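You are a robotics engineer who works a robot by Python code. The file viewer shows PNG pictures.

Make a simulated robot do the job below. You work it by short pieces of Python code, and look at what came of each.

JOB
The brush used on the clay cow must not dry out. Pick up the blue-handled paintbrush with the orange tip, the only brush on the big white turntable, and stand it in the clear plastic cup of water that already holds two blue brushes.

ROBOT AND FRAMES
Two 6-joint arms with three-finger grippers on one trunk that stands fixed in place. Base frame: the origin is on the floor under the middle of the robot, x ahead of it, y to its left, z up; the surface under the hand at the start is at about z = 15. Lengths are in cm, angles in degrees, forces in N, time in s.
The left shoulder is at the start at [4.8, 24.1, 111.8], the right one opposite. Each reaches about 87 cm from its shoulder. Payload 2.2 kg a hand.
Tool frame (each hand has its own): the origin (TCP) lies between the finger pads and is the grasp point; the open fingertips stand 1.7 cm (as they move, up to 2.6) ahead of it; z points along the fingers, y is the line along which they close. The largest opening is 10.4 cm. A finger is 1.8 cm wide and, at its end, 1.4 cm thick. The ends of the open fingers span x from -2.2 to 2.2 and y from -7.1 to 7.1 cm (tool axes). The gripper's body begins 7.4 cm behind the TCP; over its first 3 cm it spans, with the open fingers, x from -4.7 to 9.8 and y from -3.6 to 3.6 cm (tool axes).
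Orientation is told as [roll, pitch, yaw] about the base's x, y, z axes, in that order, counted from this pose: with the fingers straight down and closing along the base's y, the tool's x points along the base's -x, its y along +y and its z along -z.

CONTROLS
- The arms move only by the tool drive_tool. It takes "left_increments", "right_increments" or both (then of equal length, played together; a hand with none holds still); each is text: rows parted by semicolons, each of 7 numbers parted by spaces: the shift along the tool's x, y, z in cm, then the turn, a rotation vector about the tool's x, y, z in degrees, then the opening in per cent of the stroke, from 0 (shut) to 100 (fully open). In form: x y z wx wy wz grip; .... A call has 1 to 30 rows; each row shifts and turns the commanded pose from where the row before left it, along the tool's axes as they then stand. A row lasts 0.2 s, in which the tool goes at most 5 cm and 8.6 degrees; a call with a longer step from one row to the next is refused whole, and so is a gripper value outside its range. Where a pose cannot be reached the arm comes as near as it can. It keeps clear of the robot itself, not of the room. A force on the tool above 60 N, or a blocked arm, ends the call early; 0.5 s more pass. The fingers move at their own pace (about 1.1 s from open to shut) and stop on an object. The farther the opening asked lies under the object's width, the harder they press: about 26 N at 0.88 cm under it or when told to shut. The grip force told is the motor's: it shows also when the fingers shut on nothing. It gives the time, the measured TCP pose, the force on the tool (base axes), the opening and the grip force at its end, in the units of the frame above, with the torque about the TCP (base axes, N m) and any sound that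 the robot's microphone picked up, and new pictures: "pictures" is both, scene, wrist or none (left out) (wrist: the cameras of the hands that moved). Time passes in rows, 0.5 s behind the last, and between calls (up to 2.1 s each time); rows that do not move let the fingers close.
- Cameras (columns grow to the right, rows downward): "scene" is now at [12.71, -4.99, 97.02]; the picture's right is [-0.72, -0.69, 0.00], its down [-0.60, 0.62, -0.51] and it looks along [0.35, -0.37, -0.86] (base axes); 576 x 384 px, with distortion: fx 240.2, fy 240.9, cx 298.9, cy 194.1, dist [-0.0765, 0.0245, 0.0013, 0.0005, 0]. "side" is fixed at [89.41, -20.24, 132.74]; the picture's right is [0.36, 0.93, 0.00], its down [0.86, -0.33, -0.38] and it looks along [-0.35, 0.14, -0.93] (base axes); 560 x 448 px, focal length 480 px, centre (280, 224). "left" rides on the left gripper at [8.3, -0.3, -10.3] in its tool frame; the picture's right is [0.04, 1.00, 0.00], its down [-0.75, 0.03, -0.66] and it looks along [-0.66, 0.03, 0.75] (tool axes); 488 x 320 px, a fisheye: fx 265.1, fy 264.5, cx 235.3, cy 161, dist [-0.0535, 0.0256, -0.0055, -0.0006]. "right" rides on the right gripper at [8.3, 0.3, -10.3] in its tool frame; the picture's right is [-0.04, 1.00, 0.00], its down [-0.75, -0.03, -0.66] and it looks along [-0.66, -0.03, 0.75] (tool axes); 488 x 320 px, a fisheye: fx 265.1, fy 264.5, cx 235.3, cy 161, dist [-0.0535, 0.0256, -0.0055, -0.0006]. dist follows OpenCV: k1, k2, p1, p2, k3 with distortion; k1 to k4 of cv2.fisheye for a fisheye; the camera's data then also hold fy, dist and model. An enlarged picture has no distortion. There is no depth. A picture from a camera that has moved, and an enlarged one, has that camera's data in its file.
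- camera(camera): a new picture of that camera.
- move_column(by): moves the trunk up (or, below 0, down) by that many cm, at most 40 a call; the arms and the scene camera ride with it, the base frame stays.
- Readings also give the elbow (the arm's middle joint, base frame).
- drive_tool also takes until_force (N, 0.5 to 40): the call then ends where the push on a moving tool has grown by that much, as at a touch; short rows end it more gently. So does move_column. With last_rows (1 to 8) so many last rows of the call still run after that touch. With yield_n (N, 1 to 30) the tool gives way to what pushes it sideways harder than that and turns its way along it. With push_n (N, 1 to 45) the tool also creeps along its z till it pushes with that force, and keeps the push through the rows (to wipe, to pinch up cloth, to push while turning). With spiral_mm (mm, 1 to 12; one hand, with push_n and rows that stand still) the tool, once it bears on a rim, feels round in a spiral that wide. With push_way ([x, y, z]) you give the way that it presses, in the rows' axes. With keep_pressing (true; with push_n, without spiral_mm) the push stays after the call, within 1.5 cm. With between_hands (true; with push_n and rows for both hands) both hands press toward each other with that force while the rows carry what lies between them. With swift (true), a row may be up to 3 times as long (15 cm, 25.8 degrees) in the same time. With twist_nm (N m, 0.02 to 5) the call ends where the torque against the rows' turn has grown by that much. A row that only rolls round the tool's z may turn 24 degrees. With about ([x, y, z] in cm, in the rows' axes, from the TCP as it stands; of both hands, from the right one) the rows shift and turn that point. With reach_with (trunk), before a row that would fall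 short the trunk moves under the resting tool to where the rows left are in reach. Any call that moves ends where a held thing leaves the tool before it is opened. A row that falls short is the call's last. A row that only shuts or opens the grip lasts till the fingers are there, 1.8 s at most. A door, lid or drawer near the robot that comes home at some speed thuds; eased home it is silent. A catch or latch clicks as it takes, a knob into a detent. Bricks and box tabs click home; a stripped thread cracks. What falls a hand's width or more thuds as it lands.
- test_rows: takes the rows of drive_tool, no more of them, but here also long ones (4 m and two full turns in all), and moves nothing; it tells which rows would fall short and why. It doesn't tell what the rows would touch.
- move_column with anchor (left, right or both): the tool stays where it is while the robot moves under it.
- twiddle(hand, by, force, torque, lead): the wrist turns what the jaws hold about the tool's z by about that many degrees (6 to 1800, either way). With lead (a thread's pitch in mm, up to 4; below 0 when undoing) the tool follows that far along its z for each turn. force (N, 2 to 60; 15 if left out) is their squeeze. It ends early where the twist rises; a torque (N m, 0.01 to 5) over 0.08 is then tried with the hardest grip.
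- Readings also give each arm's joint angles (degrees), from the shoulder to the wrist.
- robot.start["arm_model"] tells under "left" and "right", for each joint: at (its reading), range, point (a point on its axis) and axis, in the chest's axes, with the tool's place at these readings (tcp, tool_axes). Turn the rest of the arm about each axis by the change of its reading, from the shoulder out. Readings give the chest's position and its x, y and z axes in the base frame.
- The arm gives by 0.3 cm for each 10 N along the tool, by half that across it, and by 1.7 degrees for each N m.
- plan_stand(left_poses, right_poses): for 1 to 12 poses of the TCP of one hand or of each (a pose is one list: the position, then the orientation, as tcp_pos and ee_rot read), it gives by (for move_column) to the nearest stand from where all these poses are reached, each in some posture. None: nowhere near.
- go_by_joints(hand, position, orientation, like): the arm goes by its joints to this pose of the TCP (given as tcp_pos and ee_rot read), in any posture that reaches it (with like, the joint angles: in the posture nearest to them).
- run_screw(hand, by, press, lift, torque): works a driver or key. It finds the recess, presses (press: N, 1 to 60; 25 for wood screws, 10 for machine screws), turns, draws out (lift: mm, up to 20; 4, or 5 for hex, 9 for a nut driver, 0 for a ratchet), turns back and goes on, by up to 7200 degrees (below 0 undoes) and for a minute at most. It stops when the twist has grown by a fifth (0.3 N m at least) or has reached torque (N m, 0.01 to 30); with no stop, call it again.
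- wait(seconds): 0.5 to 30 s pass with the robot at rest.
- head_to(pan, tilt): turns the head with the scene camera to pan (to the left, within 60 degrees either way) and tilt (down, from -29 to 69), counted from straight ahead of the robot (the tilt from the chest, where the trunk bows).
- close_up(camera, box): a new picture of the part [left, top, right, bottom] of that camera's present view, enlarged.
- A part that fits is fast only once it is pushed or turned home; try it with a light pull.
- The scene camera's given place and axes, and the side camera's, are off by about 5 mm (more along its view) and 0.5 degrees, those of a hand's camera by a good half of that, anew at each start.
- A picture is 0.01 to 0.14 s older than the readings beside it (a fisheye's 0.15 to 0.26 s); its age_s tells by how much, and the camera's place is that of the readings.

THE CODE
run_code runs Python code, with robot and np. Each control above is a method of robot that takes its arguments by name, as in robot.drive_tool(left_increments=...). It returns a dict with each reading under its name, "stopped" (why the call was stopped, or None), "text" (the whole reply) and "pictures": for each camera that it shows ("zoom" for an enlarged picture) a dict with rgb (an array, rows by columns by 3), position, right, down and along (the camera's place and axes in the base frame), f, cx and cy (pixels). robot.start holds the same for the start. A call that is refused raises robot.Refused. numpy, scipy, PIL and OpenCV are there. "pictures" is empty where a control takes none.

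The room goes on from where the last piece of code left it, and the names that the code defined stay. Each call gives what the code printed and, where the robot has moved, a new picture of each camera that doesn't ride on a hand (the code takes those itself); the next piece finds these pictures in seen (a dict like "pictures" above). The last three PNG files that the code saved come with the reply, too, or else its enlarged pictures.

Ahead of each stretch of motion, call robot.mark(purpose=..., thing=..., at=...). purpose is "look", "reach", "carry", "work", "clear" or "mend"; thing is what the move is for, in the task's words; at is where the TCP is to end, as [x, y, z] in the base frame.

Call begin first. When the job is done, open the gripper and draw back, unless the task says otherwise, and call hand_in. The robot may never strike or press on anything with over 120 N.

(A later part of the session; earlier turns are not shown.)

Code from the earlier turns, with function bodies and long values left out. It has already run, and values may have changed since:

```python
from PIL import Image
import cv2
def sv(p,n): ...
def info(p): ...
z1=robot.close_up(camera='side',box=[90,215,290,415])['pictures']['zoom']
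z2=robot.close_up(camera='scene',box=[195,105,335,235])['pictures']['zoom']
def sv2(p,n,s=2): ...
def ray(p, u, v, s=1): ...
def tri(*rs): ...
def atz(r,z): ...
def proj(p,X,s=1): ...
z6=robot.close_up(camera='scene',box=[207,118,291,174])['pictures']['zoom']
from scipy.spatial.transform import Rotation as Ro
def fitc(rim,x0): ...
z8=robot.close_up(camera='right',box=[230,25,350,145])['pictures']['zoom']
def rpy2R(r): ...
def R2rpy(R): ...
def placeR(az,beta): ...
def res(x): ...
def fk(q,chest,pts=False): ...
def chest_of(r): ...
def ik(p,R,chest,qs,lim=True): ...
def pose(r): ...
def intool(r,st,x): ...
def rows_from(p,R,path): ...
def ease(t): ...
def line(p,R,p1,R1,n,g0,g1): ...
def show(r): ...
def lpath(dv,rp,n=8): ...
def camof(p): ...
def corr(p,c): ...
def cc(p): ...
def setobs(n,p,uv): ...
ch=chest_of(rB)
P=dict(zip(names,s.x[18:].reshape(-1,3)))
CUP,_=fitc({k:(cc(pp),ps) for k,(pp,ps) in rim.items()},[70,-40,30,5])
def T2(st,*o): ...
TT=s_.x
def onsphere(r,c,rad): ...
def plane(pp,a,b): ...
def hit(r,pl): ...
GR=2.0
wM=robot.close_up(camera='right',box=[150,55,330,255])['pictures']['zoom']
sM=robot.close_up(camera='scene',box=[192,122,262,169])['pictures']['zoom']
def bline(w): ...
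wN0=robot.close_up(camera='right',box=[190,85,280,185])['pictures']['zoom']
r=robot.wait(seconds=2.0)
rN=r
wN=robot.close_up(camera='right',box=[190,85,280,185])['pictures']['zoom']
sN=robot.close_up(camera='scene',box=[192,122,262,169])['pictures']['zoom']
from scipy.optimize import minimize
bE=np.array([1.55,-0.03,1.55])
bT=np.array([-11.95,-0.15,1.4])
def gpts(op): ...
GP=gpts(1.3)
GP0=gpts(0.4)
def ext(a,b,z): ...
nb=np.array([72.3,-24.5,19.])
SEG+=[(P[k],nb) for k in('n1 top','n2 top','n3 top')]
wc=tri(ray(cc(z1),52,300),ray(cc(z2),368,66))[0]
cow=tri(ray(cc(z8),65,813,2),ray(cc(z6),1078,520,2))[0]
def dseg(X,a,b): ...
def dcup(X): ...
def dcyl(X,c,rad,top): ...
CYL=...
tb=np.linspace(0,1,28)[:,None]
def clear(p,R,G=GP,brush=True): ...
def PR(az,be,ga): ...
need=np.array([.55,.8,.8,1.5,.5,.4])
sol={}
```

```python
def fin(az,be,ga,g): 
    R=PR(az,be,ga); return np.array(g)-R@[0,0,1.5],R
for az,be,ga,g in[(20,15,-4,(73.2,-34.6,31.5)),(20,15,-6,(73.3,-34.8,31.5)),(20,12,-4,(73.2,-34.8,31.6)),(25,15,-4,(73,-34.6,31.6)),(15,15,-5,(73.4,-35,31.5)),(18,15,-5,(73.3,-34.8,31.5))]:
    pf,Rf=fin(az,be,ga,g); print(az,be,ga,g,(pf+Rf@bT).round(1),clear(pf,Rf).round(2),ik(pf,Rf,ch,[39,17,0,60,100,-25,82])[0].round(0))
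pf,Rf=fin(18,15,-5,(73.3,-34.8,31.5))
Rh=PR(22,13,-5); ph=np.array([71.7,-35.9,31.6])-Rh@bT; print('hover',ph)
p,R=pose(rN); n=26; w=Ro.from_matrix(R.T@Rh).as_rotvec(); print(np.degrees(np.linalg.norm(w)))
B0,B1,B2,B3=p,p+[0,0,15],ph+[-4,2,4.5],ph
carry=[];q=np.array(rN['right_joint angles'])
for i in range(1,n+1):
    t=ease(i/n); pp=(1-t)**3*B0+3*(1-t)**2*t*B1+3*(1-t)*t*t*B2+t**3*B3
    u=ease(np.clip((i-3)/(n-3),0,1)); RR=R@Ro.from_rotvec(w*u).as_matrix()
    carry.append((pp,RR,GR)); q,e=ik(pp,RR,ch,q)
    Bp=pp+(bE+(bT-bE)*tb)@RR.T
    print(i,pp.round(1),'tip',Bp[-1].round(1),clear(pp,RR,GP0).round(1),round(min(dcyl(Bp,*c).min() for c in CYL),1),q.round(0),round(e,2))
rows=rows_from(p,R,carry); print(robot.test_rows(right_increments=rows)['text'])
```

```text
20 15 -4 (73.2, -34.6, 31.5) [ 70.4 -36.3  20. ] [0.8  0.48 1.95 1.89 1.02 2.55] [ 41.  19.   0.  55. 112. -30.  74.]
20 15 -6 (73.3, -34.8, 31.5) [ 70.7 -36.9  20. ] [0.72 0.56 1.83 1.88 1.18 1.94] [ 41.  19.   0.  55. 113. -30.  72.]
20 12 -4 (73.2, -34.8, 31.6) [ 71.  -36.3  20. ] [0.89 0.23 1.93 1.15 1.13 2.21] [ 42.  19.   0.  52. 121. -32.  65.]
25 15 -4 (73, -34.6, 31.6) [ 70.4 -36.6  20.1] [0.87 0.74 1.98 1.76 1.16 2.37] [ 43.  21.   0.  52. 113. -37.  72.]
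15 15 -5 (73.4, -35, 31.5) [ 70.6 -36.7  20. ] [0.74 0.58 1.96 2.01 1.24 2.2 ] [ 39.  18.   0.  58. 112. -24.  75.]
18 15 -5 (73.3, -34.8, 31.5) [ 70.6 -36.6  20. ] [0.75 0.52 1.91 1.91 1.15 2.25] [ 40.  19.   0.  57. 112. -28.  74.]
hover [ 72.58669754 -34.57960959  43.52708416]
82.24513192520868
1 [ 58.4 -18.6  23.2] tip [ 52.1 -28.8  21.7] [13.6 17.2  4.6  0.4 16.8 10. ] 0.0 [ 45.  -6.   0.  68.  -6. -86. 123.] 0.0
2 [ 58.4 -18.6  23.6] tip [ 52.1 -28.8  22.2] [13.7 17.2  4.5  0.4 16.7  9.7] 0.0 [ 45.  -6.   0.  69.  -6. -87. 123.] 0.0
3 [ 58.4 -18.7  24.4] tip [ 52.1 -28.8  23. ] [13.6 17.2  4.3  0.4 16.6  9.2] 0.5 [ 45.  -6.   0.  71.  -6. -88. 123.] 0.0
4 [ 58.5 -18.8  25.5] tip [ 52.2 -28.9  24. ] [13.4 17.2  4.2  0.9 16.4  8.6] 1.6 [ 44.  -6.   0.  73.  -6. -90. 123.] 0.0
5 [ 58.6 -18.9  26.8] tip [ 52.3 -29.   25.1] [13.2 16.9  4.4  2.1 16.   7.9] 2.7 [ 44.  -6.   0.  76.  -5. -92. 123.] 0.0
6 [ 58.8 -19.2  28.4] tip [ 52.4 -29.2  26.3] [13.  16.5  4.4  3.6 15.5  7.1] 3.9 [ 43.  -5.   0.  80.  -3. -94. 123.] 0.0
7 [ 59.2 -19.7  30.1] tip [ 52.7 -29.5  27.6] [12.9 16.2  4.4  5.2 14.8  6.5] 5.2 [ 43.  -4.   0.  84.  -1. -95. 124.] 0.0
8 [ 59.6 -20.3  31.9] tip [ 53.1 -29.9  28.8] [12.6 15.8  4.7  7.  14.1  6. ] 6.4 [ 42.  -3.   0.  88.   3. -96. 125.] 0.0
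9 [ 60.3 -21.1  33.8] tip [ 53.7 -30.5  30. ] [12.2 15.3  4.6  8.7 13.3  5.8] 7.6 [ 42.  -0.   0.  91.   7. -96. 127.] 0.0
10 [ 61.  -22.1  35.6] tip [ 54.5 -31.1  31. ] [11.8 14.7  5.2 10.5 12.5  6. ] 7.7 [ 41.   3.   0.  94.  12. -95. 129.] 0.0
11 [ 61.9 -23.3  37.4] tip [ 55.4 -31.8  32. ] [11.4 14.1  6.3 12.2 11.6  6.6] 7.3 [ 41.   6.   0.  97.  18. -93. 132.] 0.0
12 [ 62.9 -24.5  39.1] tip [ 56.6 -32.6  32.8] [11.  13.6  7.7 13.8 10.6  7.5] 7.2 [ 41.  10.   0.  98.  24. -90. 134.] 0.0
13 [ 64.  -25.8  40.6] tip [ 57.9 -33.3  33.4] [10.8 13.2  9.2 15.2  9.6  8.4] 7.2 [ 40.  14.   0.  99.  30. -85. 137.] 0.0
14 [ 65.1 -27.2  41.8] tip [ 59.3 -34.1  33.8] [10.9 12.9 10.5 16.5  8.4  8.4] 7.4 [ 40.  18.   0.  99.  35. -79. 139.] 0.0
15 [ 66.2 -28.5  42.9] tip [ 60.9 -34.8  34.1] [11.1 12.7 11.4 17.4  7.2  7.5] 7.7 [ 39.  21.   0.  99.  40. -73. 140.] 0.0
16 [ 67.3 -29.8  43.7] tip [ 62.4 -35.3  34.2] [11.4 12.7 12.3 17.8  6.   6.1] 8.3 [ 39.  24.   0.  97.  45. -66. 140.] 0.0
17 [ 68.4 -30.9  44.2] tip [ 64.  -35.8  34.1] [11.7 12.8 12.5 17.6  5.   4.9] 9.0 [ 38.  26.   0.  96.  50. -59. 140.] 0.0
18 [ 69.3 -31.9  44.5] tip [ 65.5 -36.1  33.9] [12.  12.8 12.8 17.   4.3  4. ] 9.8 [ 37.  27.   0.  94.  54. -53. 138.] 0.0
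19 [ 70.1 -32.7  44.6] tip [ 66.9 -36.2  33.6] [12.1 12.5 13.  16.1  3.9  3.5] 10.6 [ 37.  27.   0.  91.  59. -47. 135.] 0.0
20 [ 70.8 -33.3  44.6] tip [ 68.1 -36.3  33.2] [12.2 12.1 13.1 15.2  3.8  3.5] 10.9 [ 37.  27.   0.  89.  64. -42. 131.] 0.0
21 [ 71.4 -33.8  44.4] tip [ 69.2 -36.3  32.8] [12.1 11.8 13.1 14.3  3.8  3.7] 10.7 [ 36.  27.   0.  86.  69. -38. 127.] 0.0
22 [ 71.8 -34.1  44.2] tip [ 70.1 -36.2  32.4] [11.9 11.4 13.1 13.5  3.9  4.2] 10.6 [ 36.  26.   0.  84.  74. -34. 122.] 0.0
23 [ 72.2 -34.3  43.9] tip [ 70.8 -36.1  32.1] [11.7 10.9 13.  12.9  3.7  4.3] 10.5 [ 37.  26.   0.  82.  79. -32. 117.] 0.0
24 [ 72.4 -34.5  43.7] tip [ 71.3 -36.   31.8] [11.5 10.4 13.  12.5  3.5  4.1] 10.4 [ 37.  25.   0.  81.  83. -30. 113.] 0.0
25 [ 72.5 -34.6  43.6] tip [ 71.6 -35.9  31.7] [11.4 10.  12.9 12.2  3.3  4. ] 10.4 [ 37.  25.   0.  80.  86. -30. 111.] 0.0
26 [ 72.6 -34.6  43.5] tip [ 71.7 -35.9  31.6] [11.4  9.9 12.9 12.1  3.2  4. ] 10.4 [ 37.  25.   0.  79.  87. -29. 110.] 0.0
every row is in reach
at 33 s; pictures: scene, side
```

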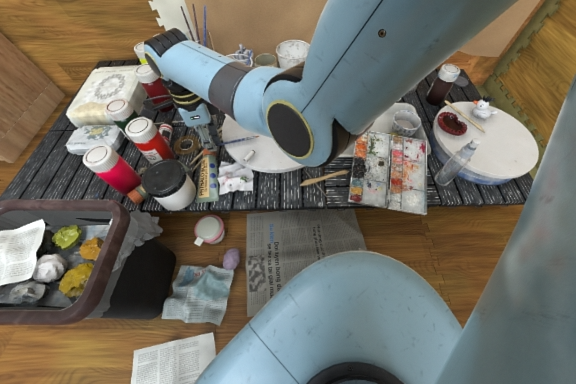

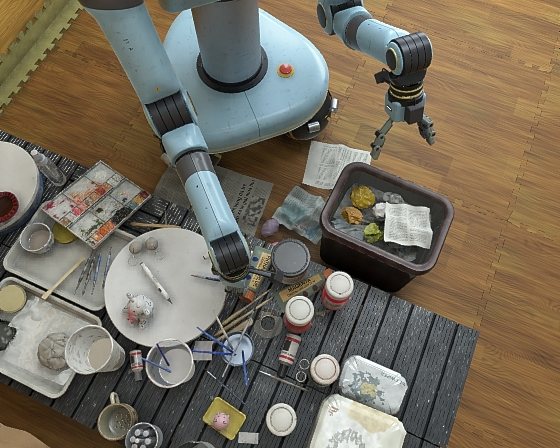

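```python
robot.mark(purpose='carry',thing='blue-handled paintbrush to the clear plastic cup of water',at=[round(float(v),1) for v in pf])
r=robot.drive_tool(right_increments=rows,pictures='wrist'); show(r); rO=r
wO=robot.close_up(camera='right',box=[130,70,340,280])['pictures']['zoom']; sv2(wO,'wO.png')
sO=robot.close_up(camera='scene',box=[165,0,335,113])['pictures']['zoom']; sv2(sO,'sO.png')
tO=robot.close_up(camera='side',box=[100,300,225,400])['pictures']['zoom']; sv2(tO,'tO.png')
```

```text
{'stopped': None, 't': 38.0, 'left_tcp_pos': [46.7, 24.48, 41.86], 'right_tcp_pos': [72.42, -34.66, 43.47], 'right_ee_rot': [20.9, 76.0, -136.8], 'right_ft_force': [0.4, -0.2, -0.1], 'right_moment': [-0.02, 0.0, 0.01], 'right_opening': 0.39, 'right_gripper_force': 8.0, 'right_joint angles': [36.4, 25.1, 0.0, 80.1, 86.3, -29.0, 110.5], 'right_elbow': [21.89, -38.6, 51.16], 'trunk travel left (down, up)': [-1.2, 73.0], 'chest position': [11.91, 0.01, 82.0], 'chest axes': [[0.8903, 0.0, -0.4554], [0.0, 1.0, 0.0001], [0.4554, -0.0001, 0.8903]]}
at 38 s; pictures: scene, side, wO.png, sO.png, tO.png
```

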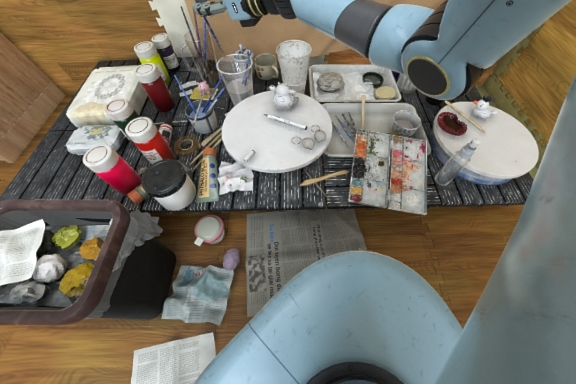

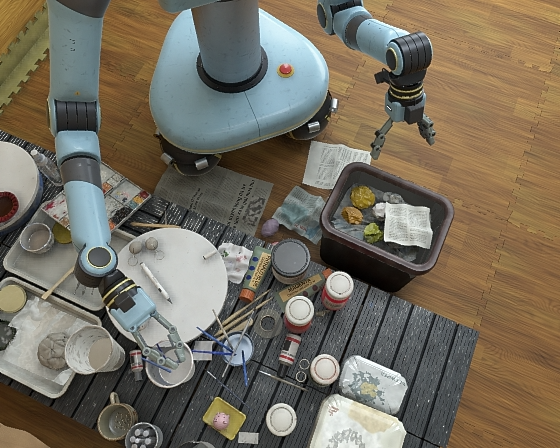

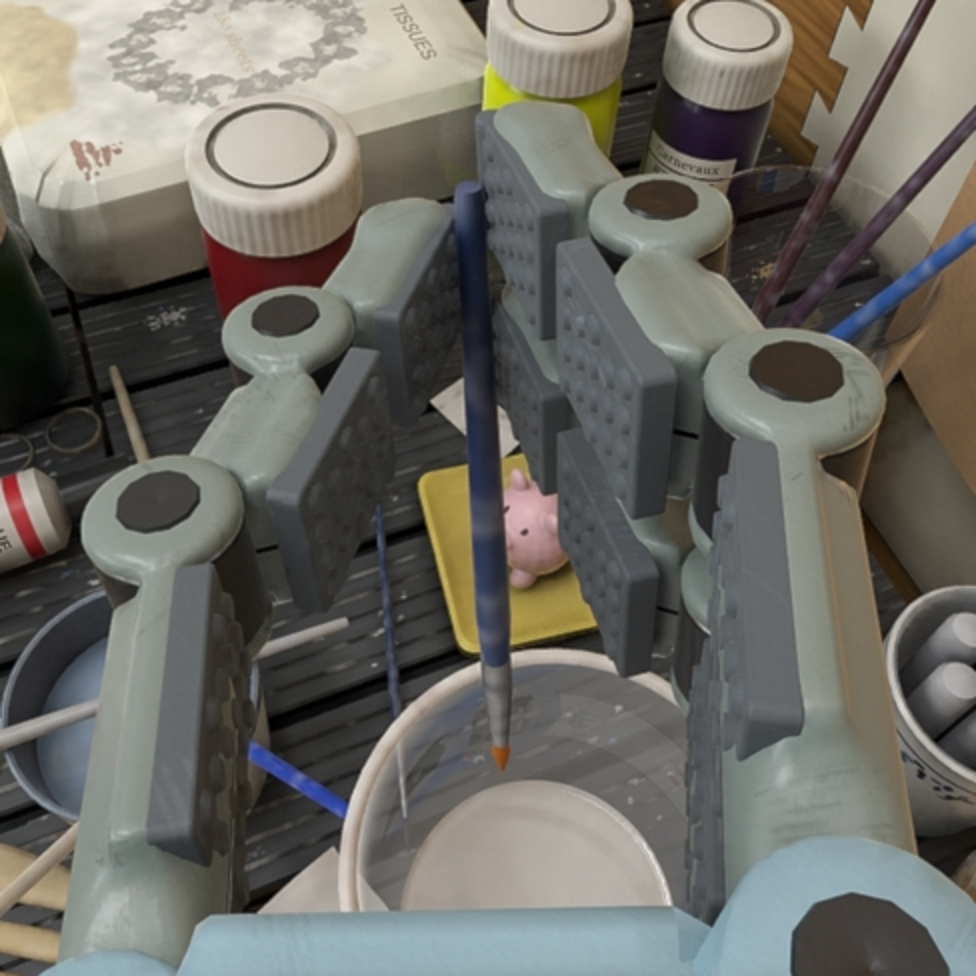

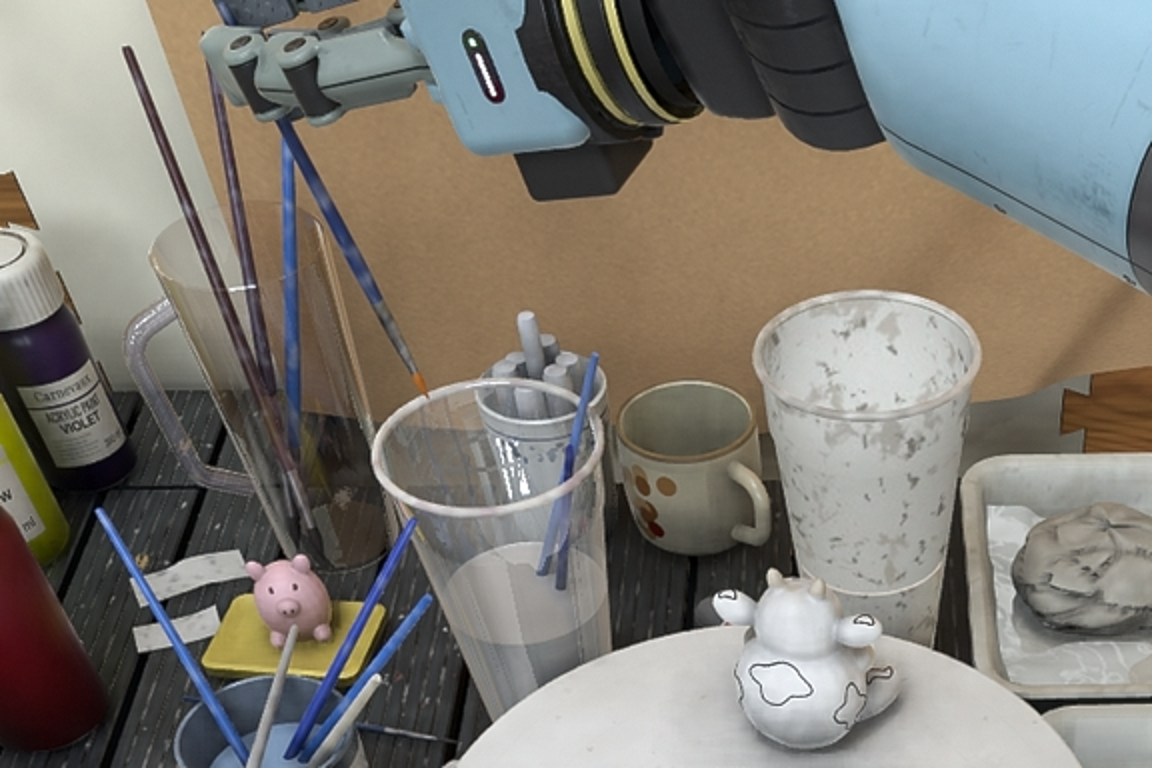

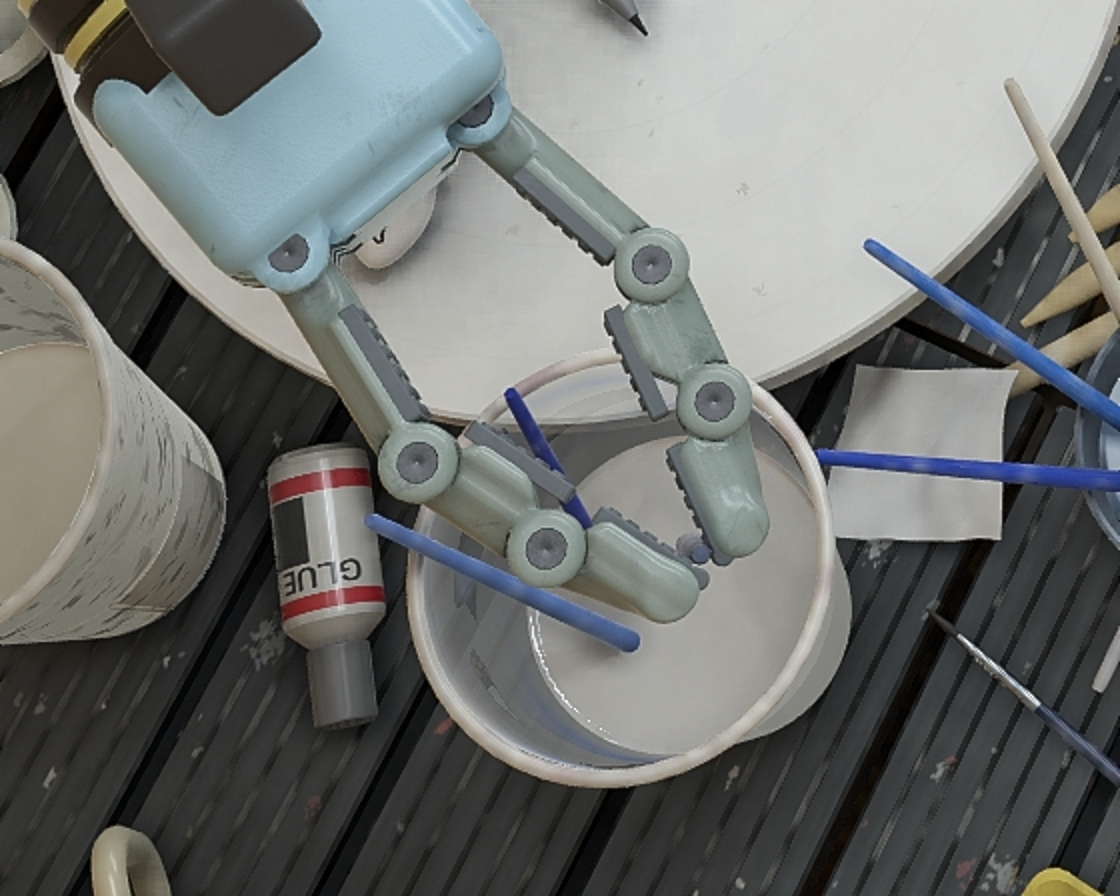

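```python
p,R=pose(rO); print('tip',T2(rO,(wO,503,772),(sO,429,399)),'model',(p+R@bT).round(2))
print('A',T2(rO,(sO,595,355),(tO,372,522))[0],'B',T2(rO,(sO,570,449),(tO,511,394))[0],'cow',T2(rO,(sO,818,580),(z8,65,813))[0])
def overlay(pic,name,p,R):
    im=np.array(Image.fromarray(pic['rgb']).resize((pic['rgb'].shape[1]*2,pic['rgb'].shape[0]*2),Image.BICUBIC))
    a=np.linspace(0,6.28,40); X=np.c_[CUP[0]+CUP[3]*np.cos(a),CUP[1]+CUP[3]*np.sin(a),a*0+CUP[2]]
    for XX,c in((X,(255,0,0)),(p+GP0@R.T,(0,255,0)),(np.array([p+R@bT,P['cupA top'],P['cupB top']]),(255,0,255))):
        if c==(0,255,0) and camof(pic)==2: continue
        for u,v in proj(cc(pic),XX,2): cv2.circle(im,(int(u),int(v)),2,c,-1)
    Image.fromarray(im).save(name)
overlay(wO,'o1.png',p,R);overlay(sO,'o2.png',p,R);overlay(tO,'o3.png',p,R)
for az,be,ga,g in[(25,16,-4,(73,-34.6,31.55)),(27,17,-3,(72.8,-34.5,31.5)),(30,17,-2,(72.7,-34.5,31.5)),(30,18,0,(72.7,-34.8,31.4)),(26,18,-1,(72.9,-34.8,31.4))]:
    p_,R_=fin(az,be,ga,g); cs=np.array([clear(a,b) for a,b,_ in line(p,R,p_,R_,20,0,0)])
    print(az,be,ga,g,(p_+R_@bT).round(1),clear(p_,R_).round(2),cs.min(0).round(2),'B in tool',(R_.T@(P['cupB top']-p_)).round(1))
```

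```text
tip (array([ 71.55, -35.98,  31.76]), array([-11.73,  -0.14,   1.38]), [0.11, 0.11]) model [ 71.52 -36.    31.55]
A [ 68.66 -42.36  32.12] B [ 66.68 -38.96  30.42] cow [ 55.09 -41.88  28.48]
25 16 -4 (73, -34.6, 31.55) [ 70.2 -36.7  20.1] [0.81 0.81 1.96 1.93 1.17 2.32] [0.81 0.81 1.96 1.93 1.17 2.22] B in tool [-3.1  1.1 -5.5]
27 17 -3 (72.8, -34.5, 31.5) [ 69.8 -36.6  20.1] [0.77 0.91 2.02 2.06 1.17 2.22] [0.77 0.91 2.02 2.06 1.17 2.21] B in tool [-3.1  1.  -5.4]
30 17 -2 (72.7, -34.5, 31.5) [ 69.7 -36.5  20.1] [0.79 0.71 2.05 2.05 1.21 2.15] [0.79 0.71 2.05 2.05 1.21 2.15] B in tool [-3.1  0.7 -5.3]
30 18 0 (72.7, -34.8, 31.4) [ 69.3 -36.6  20.1] [0.73 0.48 2.05 2.24 1.34 2.27] [0.73 0.48 2.05 2.24 1.34 2.26] B in tool [-3.   0.6 -5.2]
26 18 -1 (72.9, -34.8, 31.4) [ 69.5 -36.5  20.1] [0.7  0.82 2.02 2.27 1.36 2.38] [0.7  0.82 2.02 2.27 1.36 2.34] B in tool [-3.1  1.  -5.3]
at 38 s; pictures: o1.png, o2.png, o3.png
```

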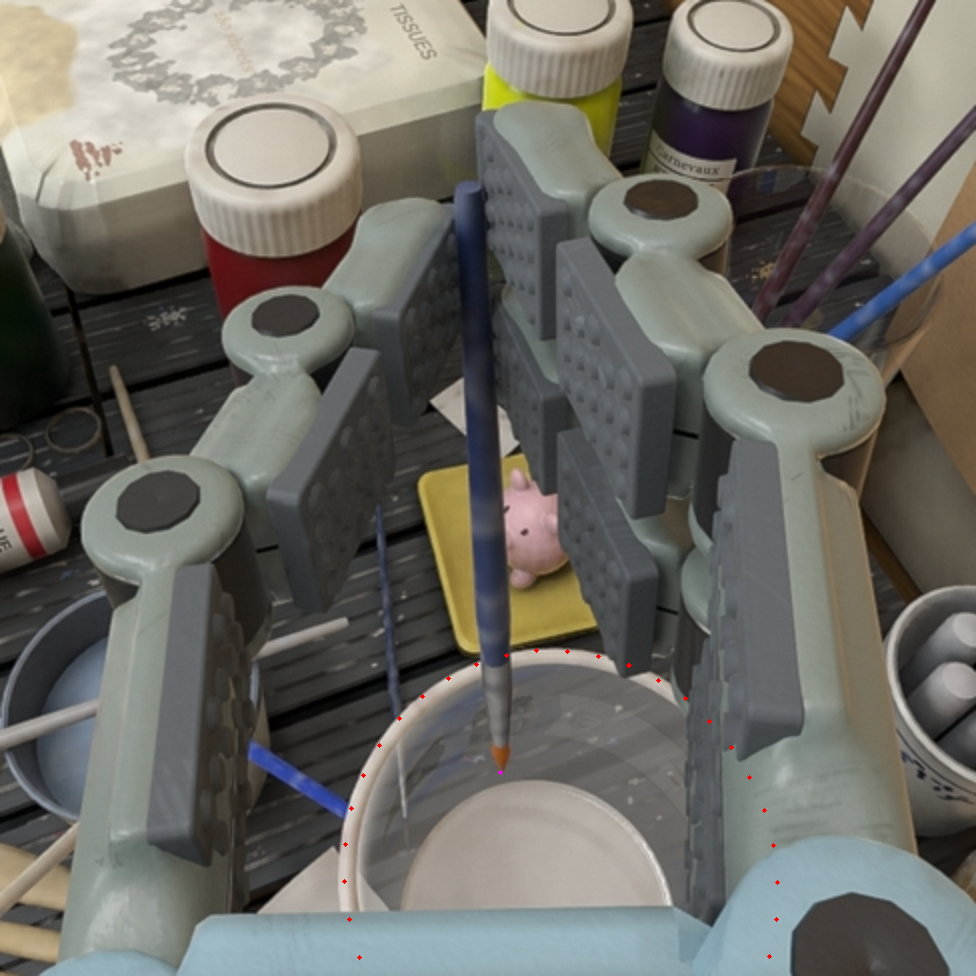

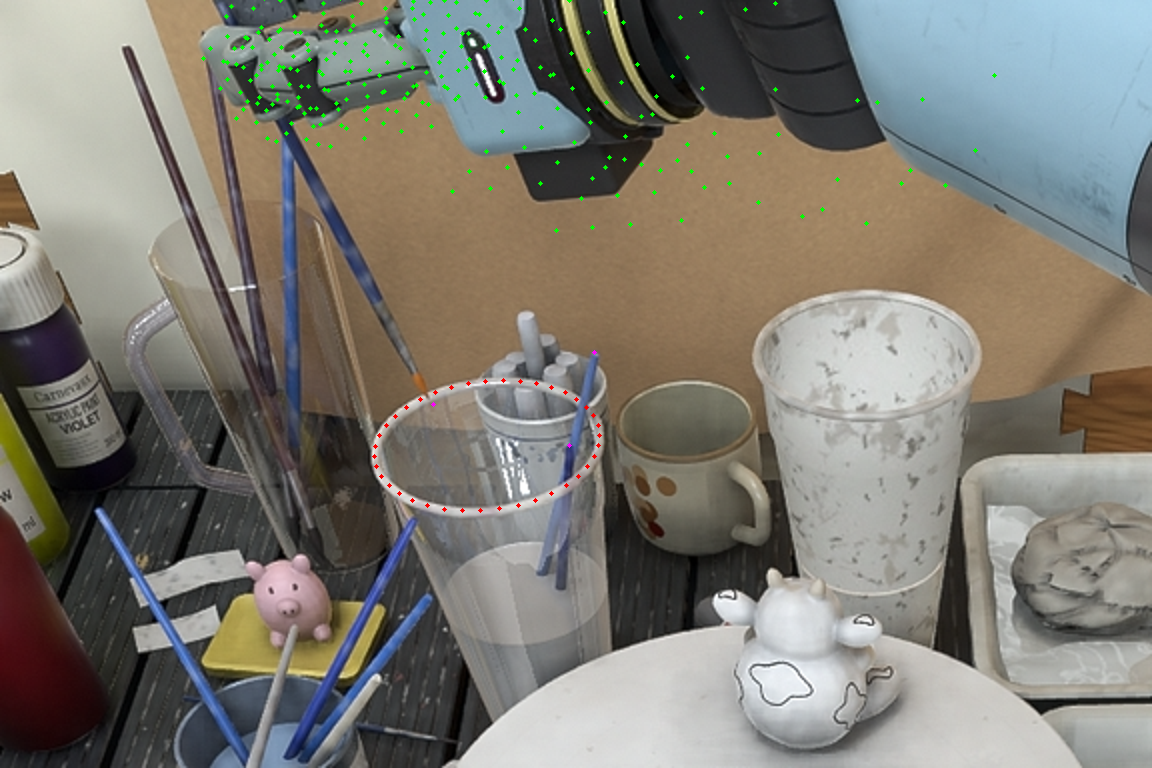

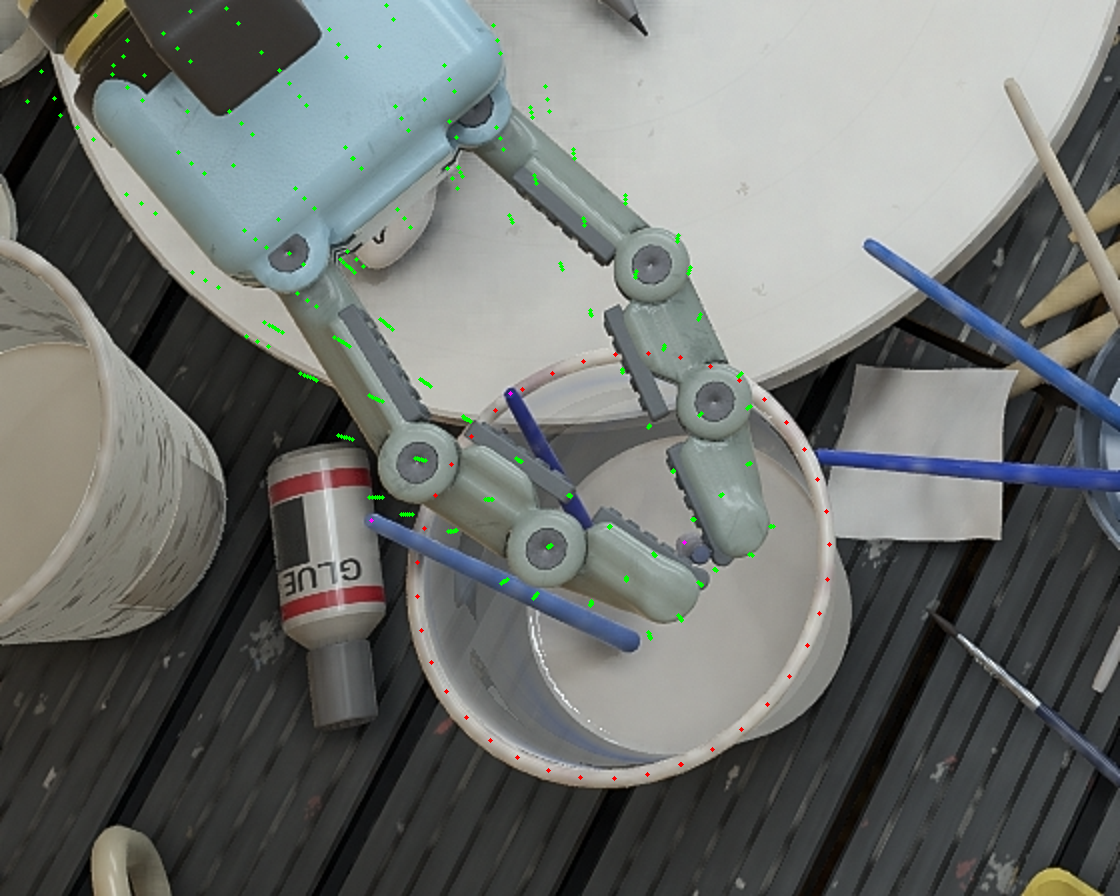

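```python
pf,Rf=fin(27,17,-3,(72.75,-34.55,31.4))
robot.mark(purpose='carry',thing='blue-handled paintbrush into the clear plastic cup of water',at=[round(float(v),1) for v in pf])
rows=rows_from(p,R,line(p,R,pf,Rf,14,GR,GR)); t_=robot.test_rows(right_increments=rows)['text']; print(t_)
if t_.startswith('every'):
    r=robot.drive_tool(right_increments=rows,pictures='none'); show(r); rP=r
    p,R=pose(rP); print(pf,clear(p,R).round(2),(p+R@bT).round(2))
    wP=robot.close_up(camera='right',box=[110,70,370,290])['pictures']['zoom']; sv2(wP,'wP.png')
    sP=robot.close_up(camera='scene',box=[180,15,320,108])['pictures']['zoom']; sv2(sP,'sP.png')
    tP=robot.close_up(camera='side',box=[100,300,225,400])['pictures']['zoom']; sv2(tP,'tP.png')
```

```text
every row is in reach
{'stopped': None, 't': 41.3, 'left_tcp_pos': [46.71, 24.47, 41.85], 'right_tcp_pos': [71.55, -35.19, 31.85], 'right_ee_rot': [9.9, 72.9, -142.3], 'right_ft_force': [0.0, 0.6, 0.6], 'right_moment': [0.01, -0.01, 0.05], 'right_opening': 0.39, 'right_gripper_force': 8.1, 'right_joint angles': [43.4, 21.2, 0.0, 51.9, 108.5, -38.9, 76.8], 'right_elbow': [25.15, -36.46, 51.31], 'trunk travel left (down, up)': [-1.2, 73.0], 'chest position': [11.92, 0.01, 82.0], 'chest axes': [[0.8903, 0.0, -0.4554], [0.0, 1.0, 0.0001], [0.4554, -0.0001, 0.8903]]}
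[ 71.47188933 -35.20122991  31.83855756] [0.69 0.86 1.92 1.94 1.18 2.26] [ 69.89 -36.59  20.02]
at 41 s; pictures: scene, side, wP.png, sP.png, tP.png
```

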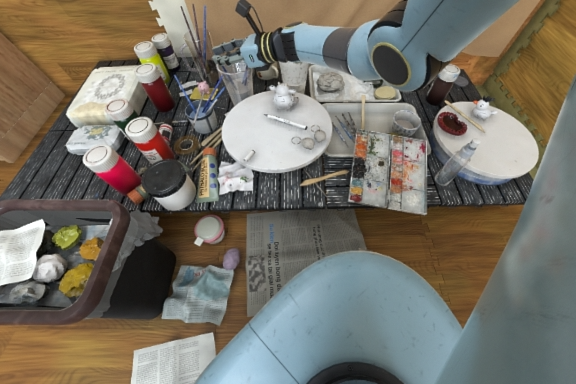

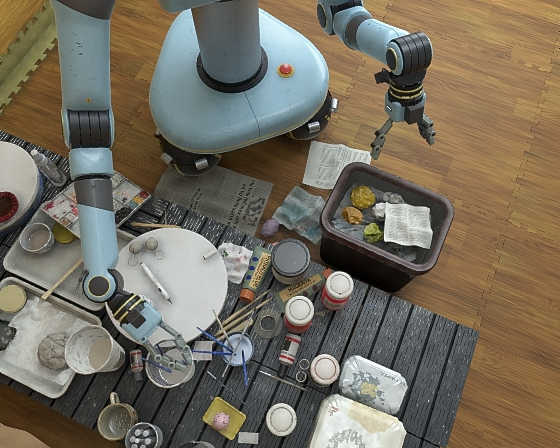

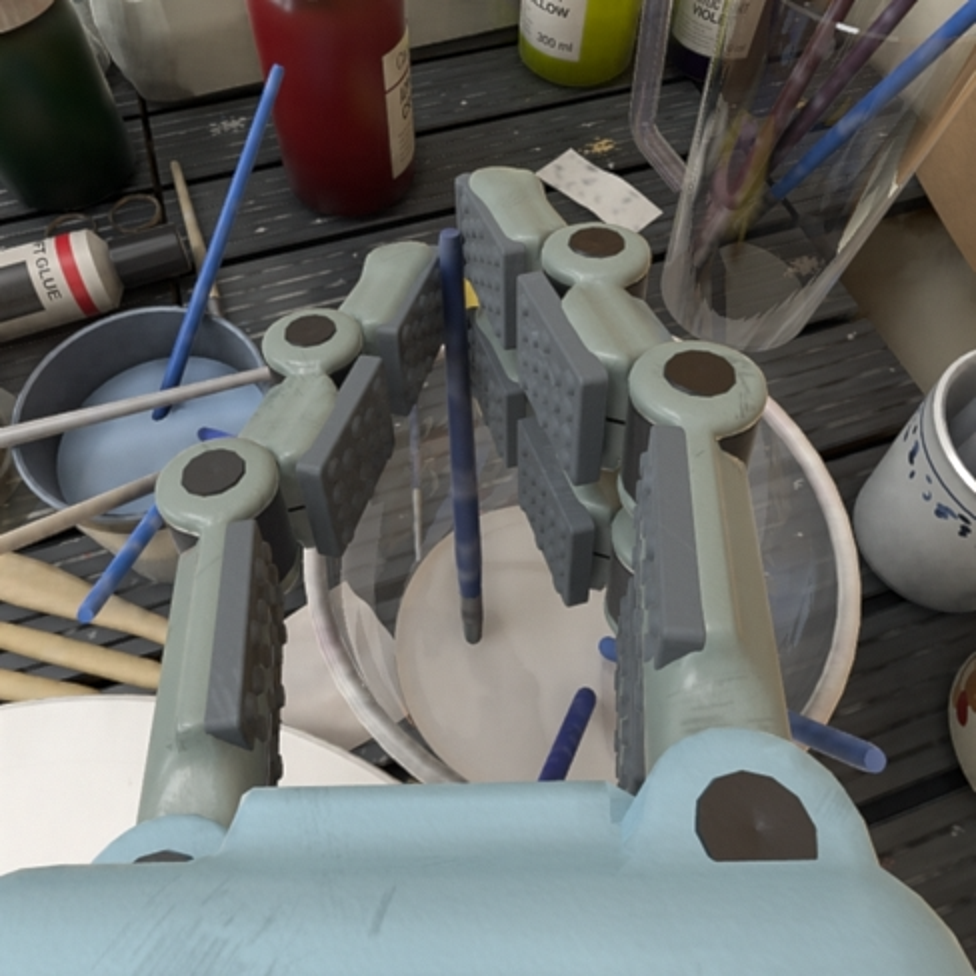

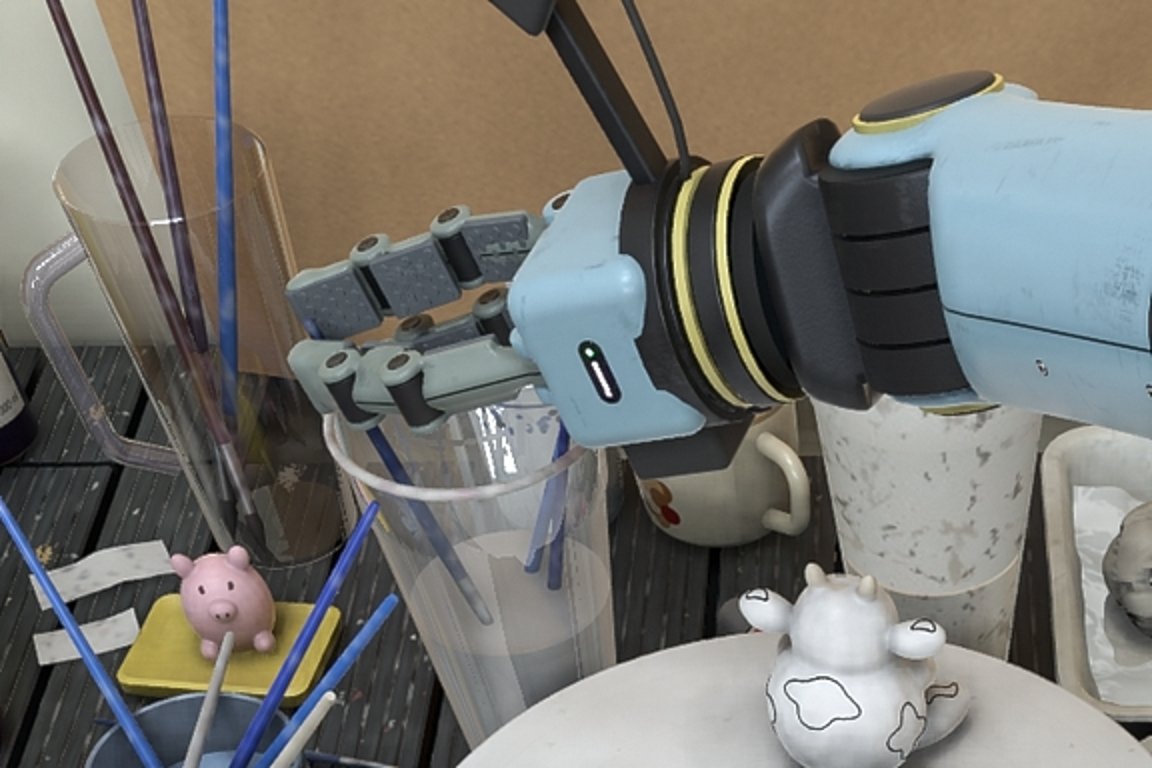

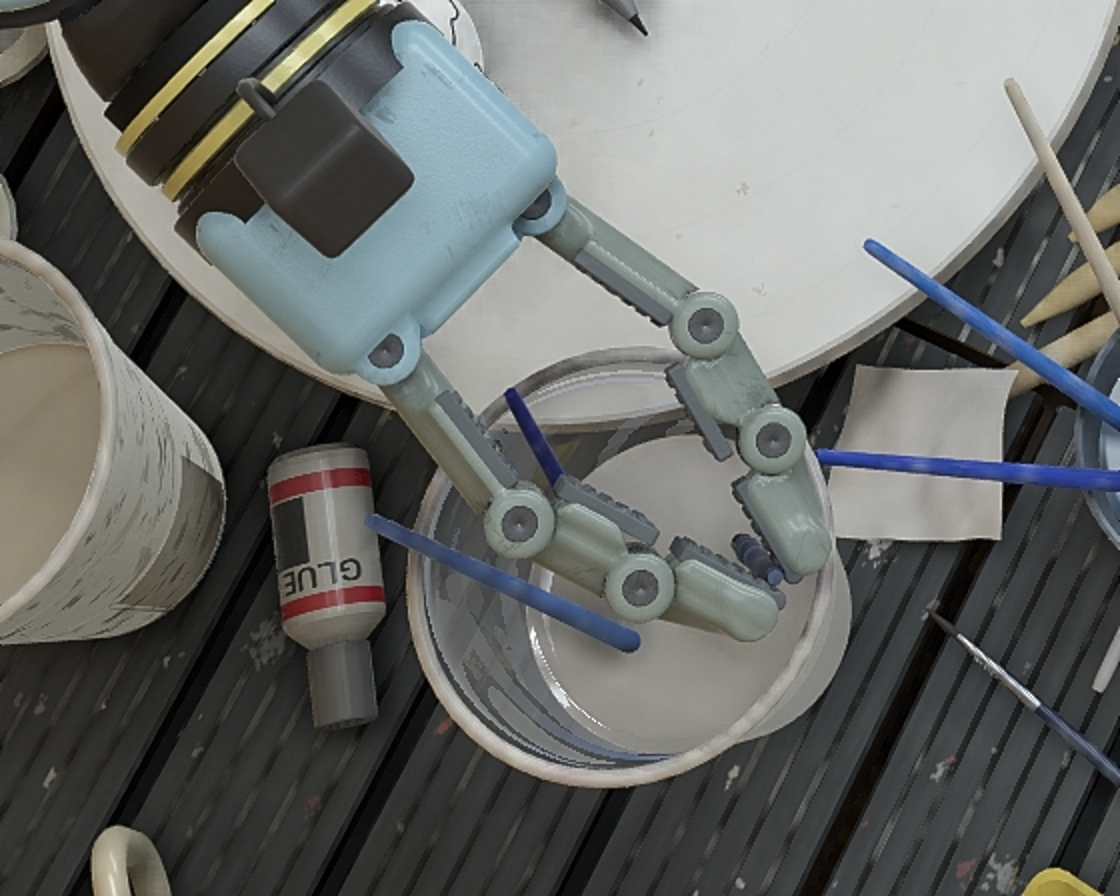

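```python
p,R=pose(rP); pe=np.array([60.,-37.,48.])
robot.mark(purpose='clear',thing='blue-handled paintbrush in the clear plastic cup',at=list(map(float,pe)))
r=robot.drive_tool(right_increments='0 0 0 0 0 0 15; 0 0 0 0 0 0 15',pictures='none'); show(r); print(r['text'][-250:]); rQ=r
wP=robot.close_up(camera='right',box=[110,70,370,290])['pictures']['zoom']; sv2(wP,'wP.png')
sP=robot.close_up(camera='scene',box=[180,15,320,108])['pictures']['zoom']; sv2(sP,'sP.png')
tP=robot.close_up(camera='side',box=[100,300,225,400])['pictures']['zoom']; sv2(tP,'tP.png')
```

```text
{'stopped': None, 't': 42.1, 'left_tcp_pos': [46.71, 24.48, 41.85], 'right_tcp_pos': [71.57, -35.19, 31.89], 'right_ee_rot': [9.8, 72.9, -142.3], 'right_ft_force': [0.2, 0.0, 0.1], 'right_mean force': [0.42, 0.12, -0.05], 'right_moment': [0.01, -0.01, 0.02], 'right_opening': 1.62, 'right_gripper_force': 0.0, 'right_joint angles': [43.4, 21.3, 0.0, 52.0, 108.3, -38.9, 77.0], 'right_elbow': [25.15, -36.46, 51.31], 'trunk travel left (down, up)': [-1.2, 73.0], 'chest position': [11.91, 0.01, 82.0], 'chest axes': [[0.8903, 0.0, -0.4554], [0.0, 1.0, 0.0001], [0.4554, -0.0001, 0.8903]]}
z of: [90.0, -250.0]
trunk travel left (down, up): [-1.2, 73.0]
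chest position: [11.91, 0.01, 82.0]
chest axes: [[0.8903, 0.0, -0.4554], [0.0, 1.0, 0.0001], [0.4554, -0.0001, 0.8903]]
head pan, tilt: [-46.2, 59.4]
stops so far: 1, the hardest at 87 N
at 42 s; pictures: scene, side, wP.png, sP.png, tP.png
```

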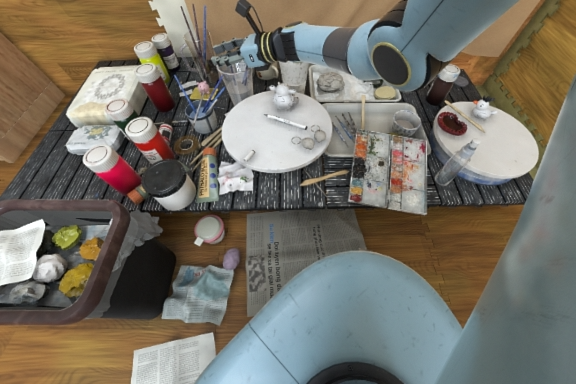

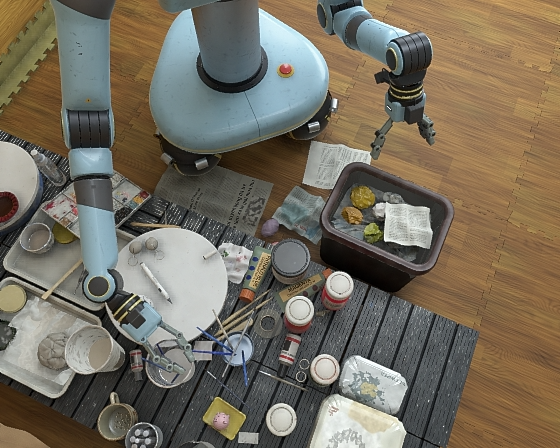

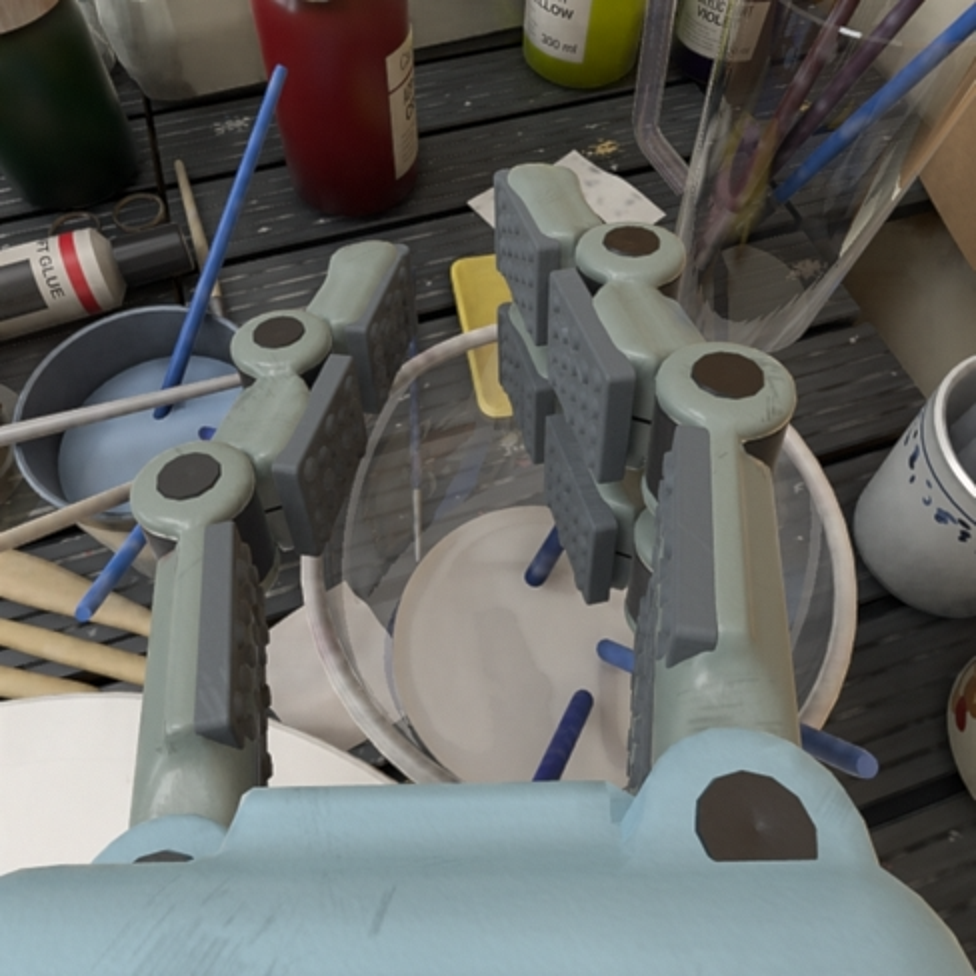

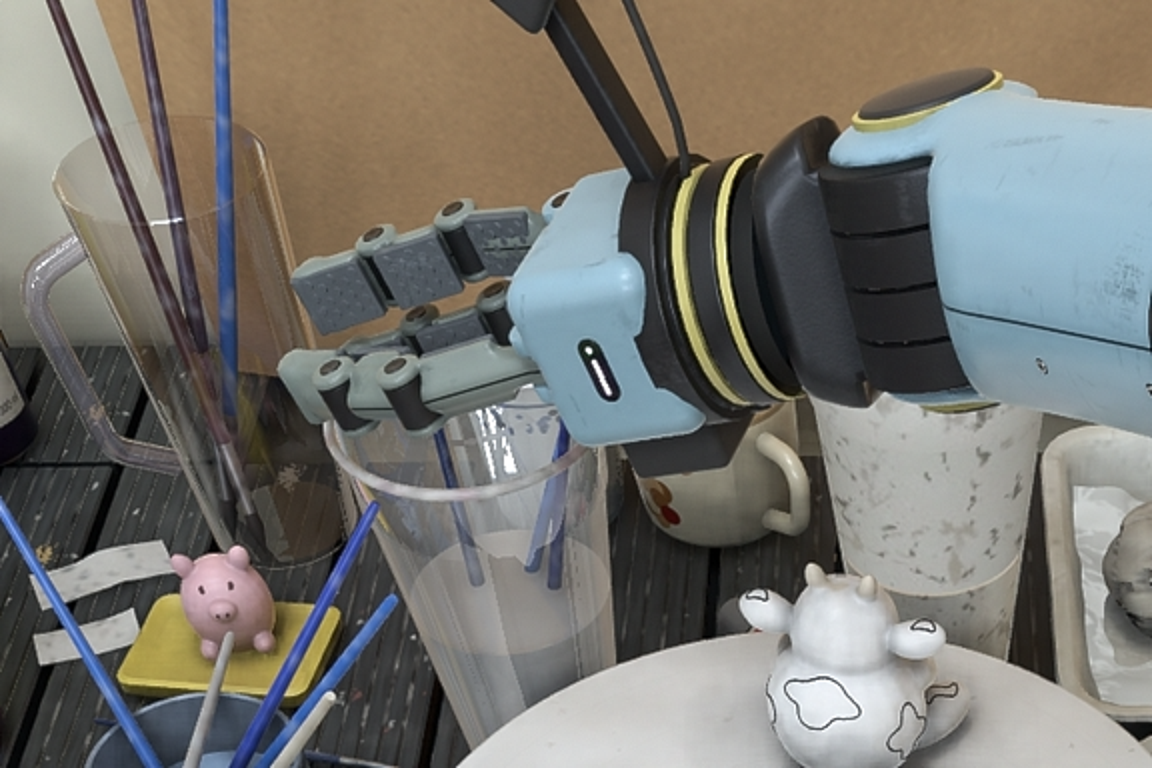

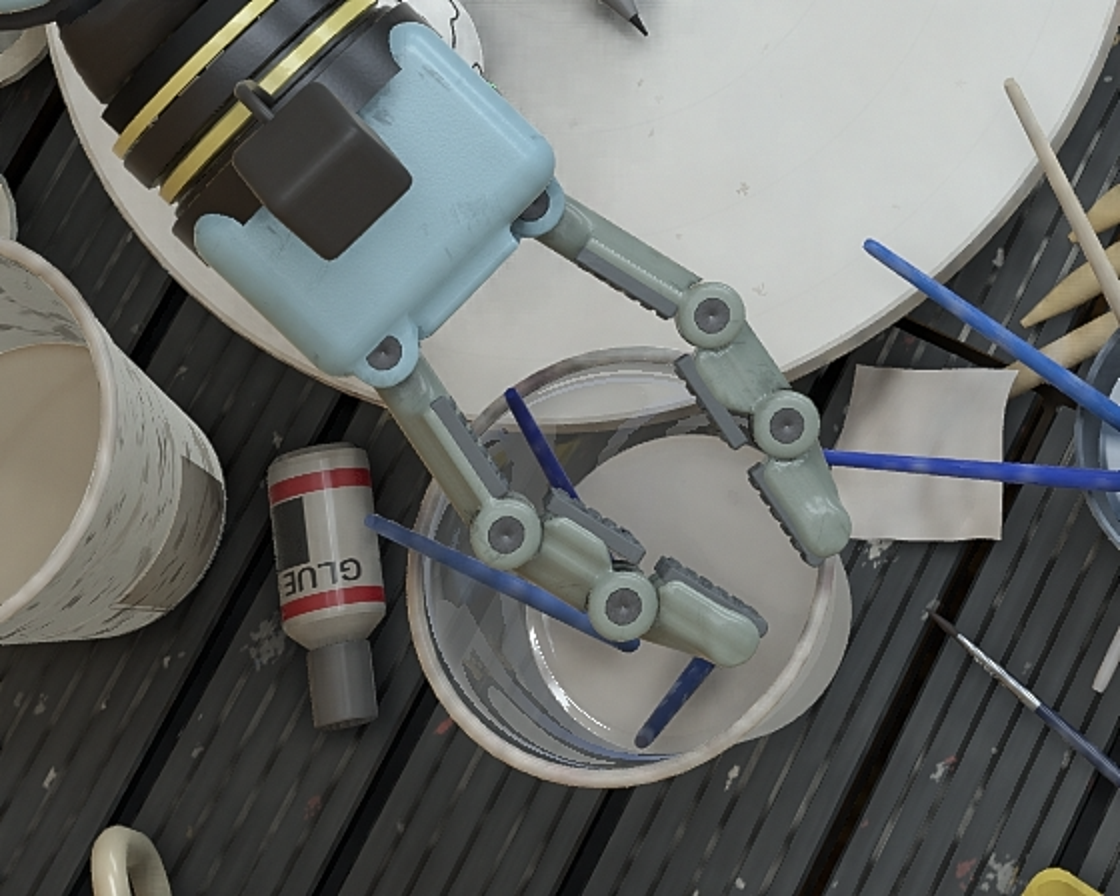

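```python
p,R=pose(rQ); pe=np.array([62.,-36.,49.]); n=12; path=[]
Re=PR(27,27,-3); w=Ro.from_matrix(R.T@Re).as_rotvec()
for i in range(1,n+1):
    t=ease(i/n); pp=(1-t)**2*p+2*t*(1-t)*(p+[0,0,13])+t*t*pe
    path.append((pp,R@Ro.from_rotvec(w*t).as_matrix(),15 if pp[2]<39 else 100))
print([clear(a,b,gpts(1.6),False).min().round(1) for a,b,_ in path])
rows=rows_from(p,R,path); t_=robot.test_rows(right_increments=rows)['text']; print(t_)
if t_.startswith('every'):
    robot.mark(purpose='clear',thing='blue-handled paintbrush in the clear plastic cup',at=list(map(float,pe)))
    r=robot.drive_tool(right_increments=rows,pictures='none'); show(r); rR=r
    sP=robot.close_up(camera='scene',box=[180,25,320,118])['pictures']['zoom']; sv2(sP,'sP.png')
    tP=robot.close_up(camera='side',box=[90,215,290,415])['pictures']['zoom']; sv2(tP,'tP.png')
    b=robot.camera(camera='side')['pictures']['side']['rgb'].astype(int); a=robot.start['pictures']['side']['rgb'].astype(int)
    Image.fromarray(np.clip(np.abs(a-b)*3,0,255).astype('uint8')).resize((1120,896)).save('diff.png')
```

```text
[np.float64(0.9), np.float64(1.3), np.float64(2.8), np.float64(4.8), np.float64(7.0), np.float64(9.0), np.float64(10.8), np.float64(12.3), np.float64(13.5), np.float64(14.4), np.float64(15.0), np.float64(15.3)]
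every row is in reach
{'stopped': None, 't': 45.1, 'left_tcp_pos': [46.7, 24.47, 41.86], 'right_tcp_pos': [62.05, -35.8, 48.98], 'right_ee_rot': [6.5, 63.2, -146.3], 'right_ft_force': [0.2, -0.5, 0.2], 'right_moment': [0.01, -0.02, 0.02], 'right_opening': 10.38, 'right_gripper_force': 0.1, 'right_joint angles': [19.6, 47.8, 0.0, 108.5, 68.2, -34.0, 153.5], 'right_elbow': [13.56, -49.39, 58.02], 'trunk travel left (down, up)': [-1.2, 73.0], 'chest position': [11.9, 0.01, 82.0], 'chest axes': [[0.8903, 0.0001, -0.4553], [0.0, 1.0, 0.0001], [0.4553, -0.0001, 0.8903]]}
at 45 s; pictures: scene, side, sP.png, tP.png, diff.png
```

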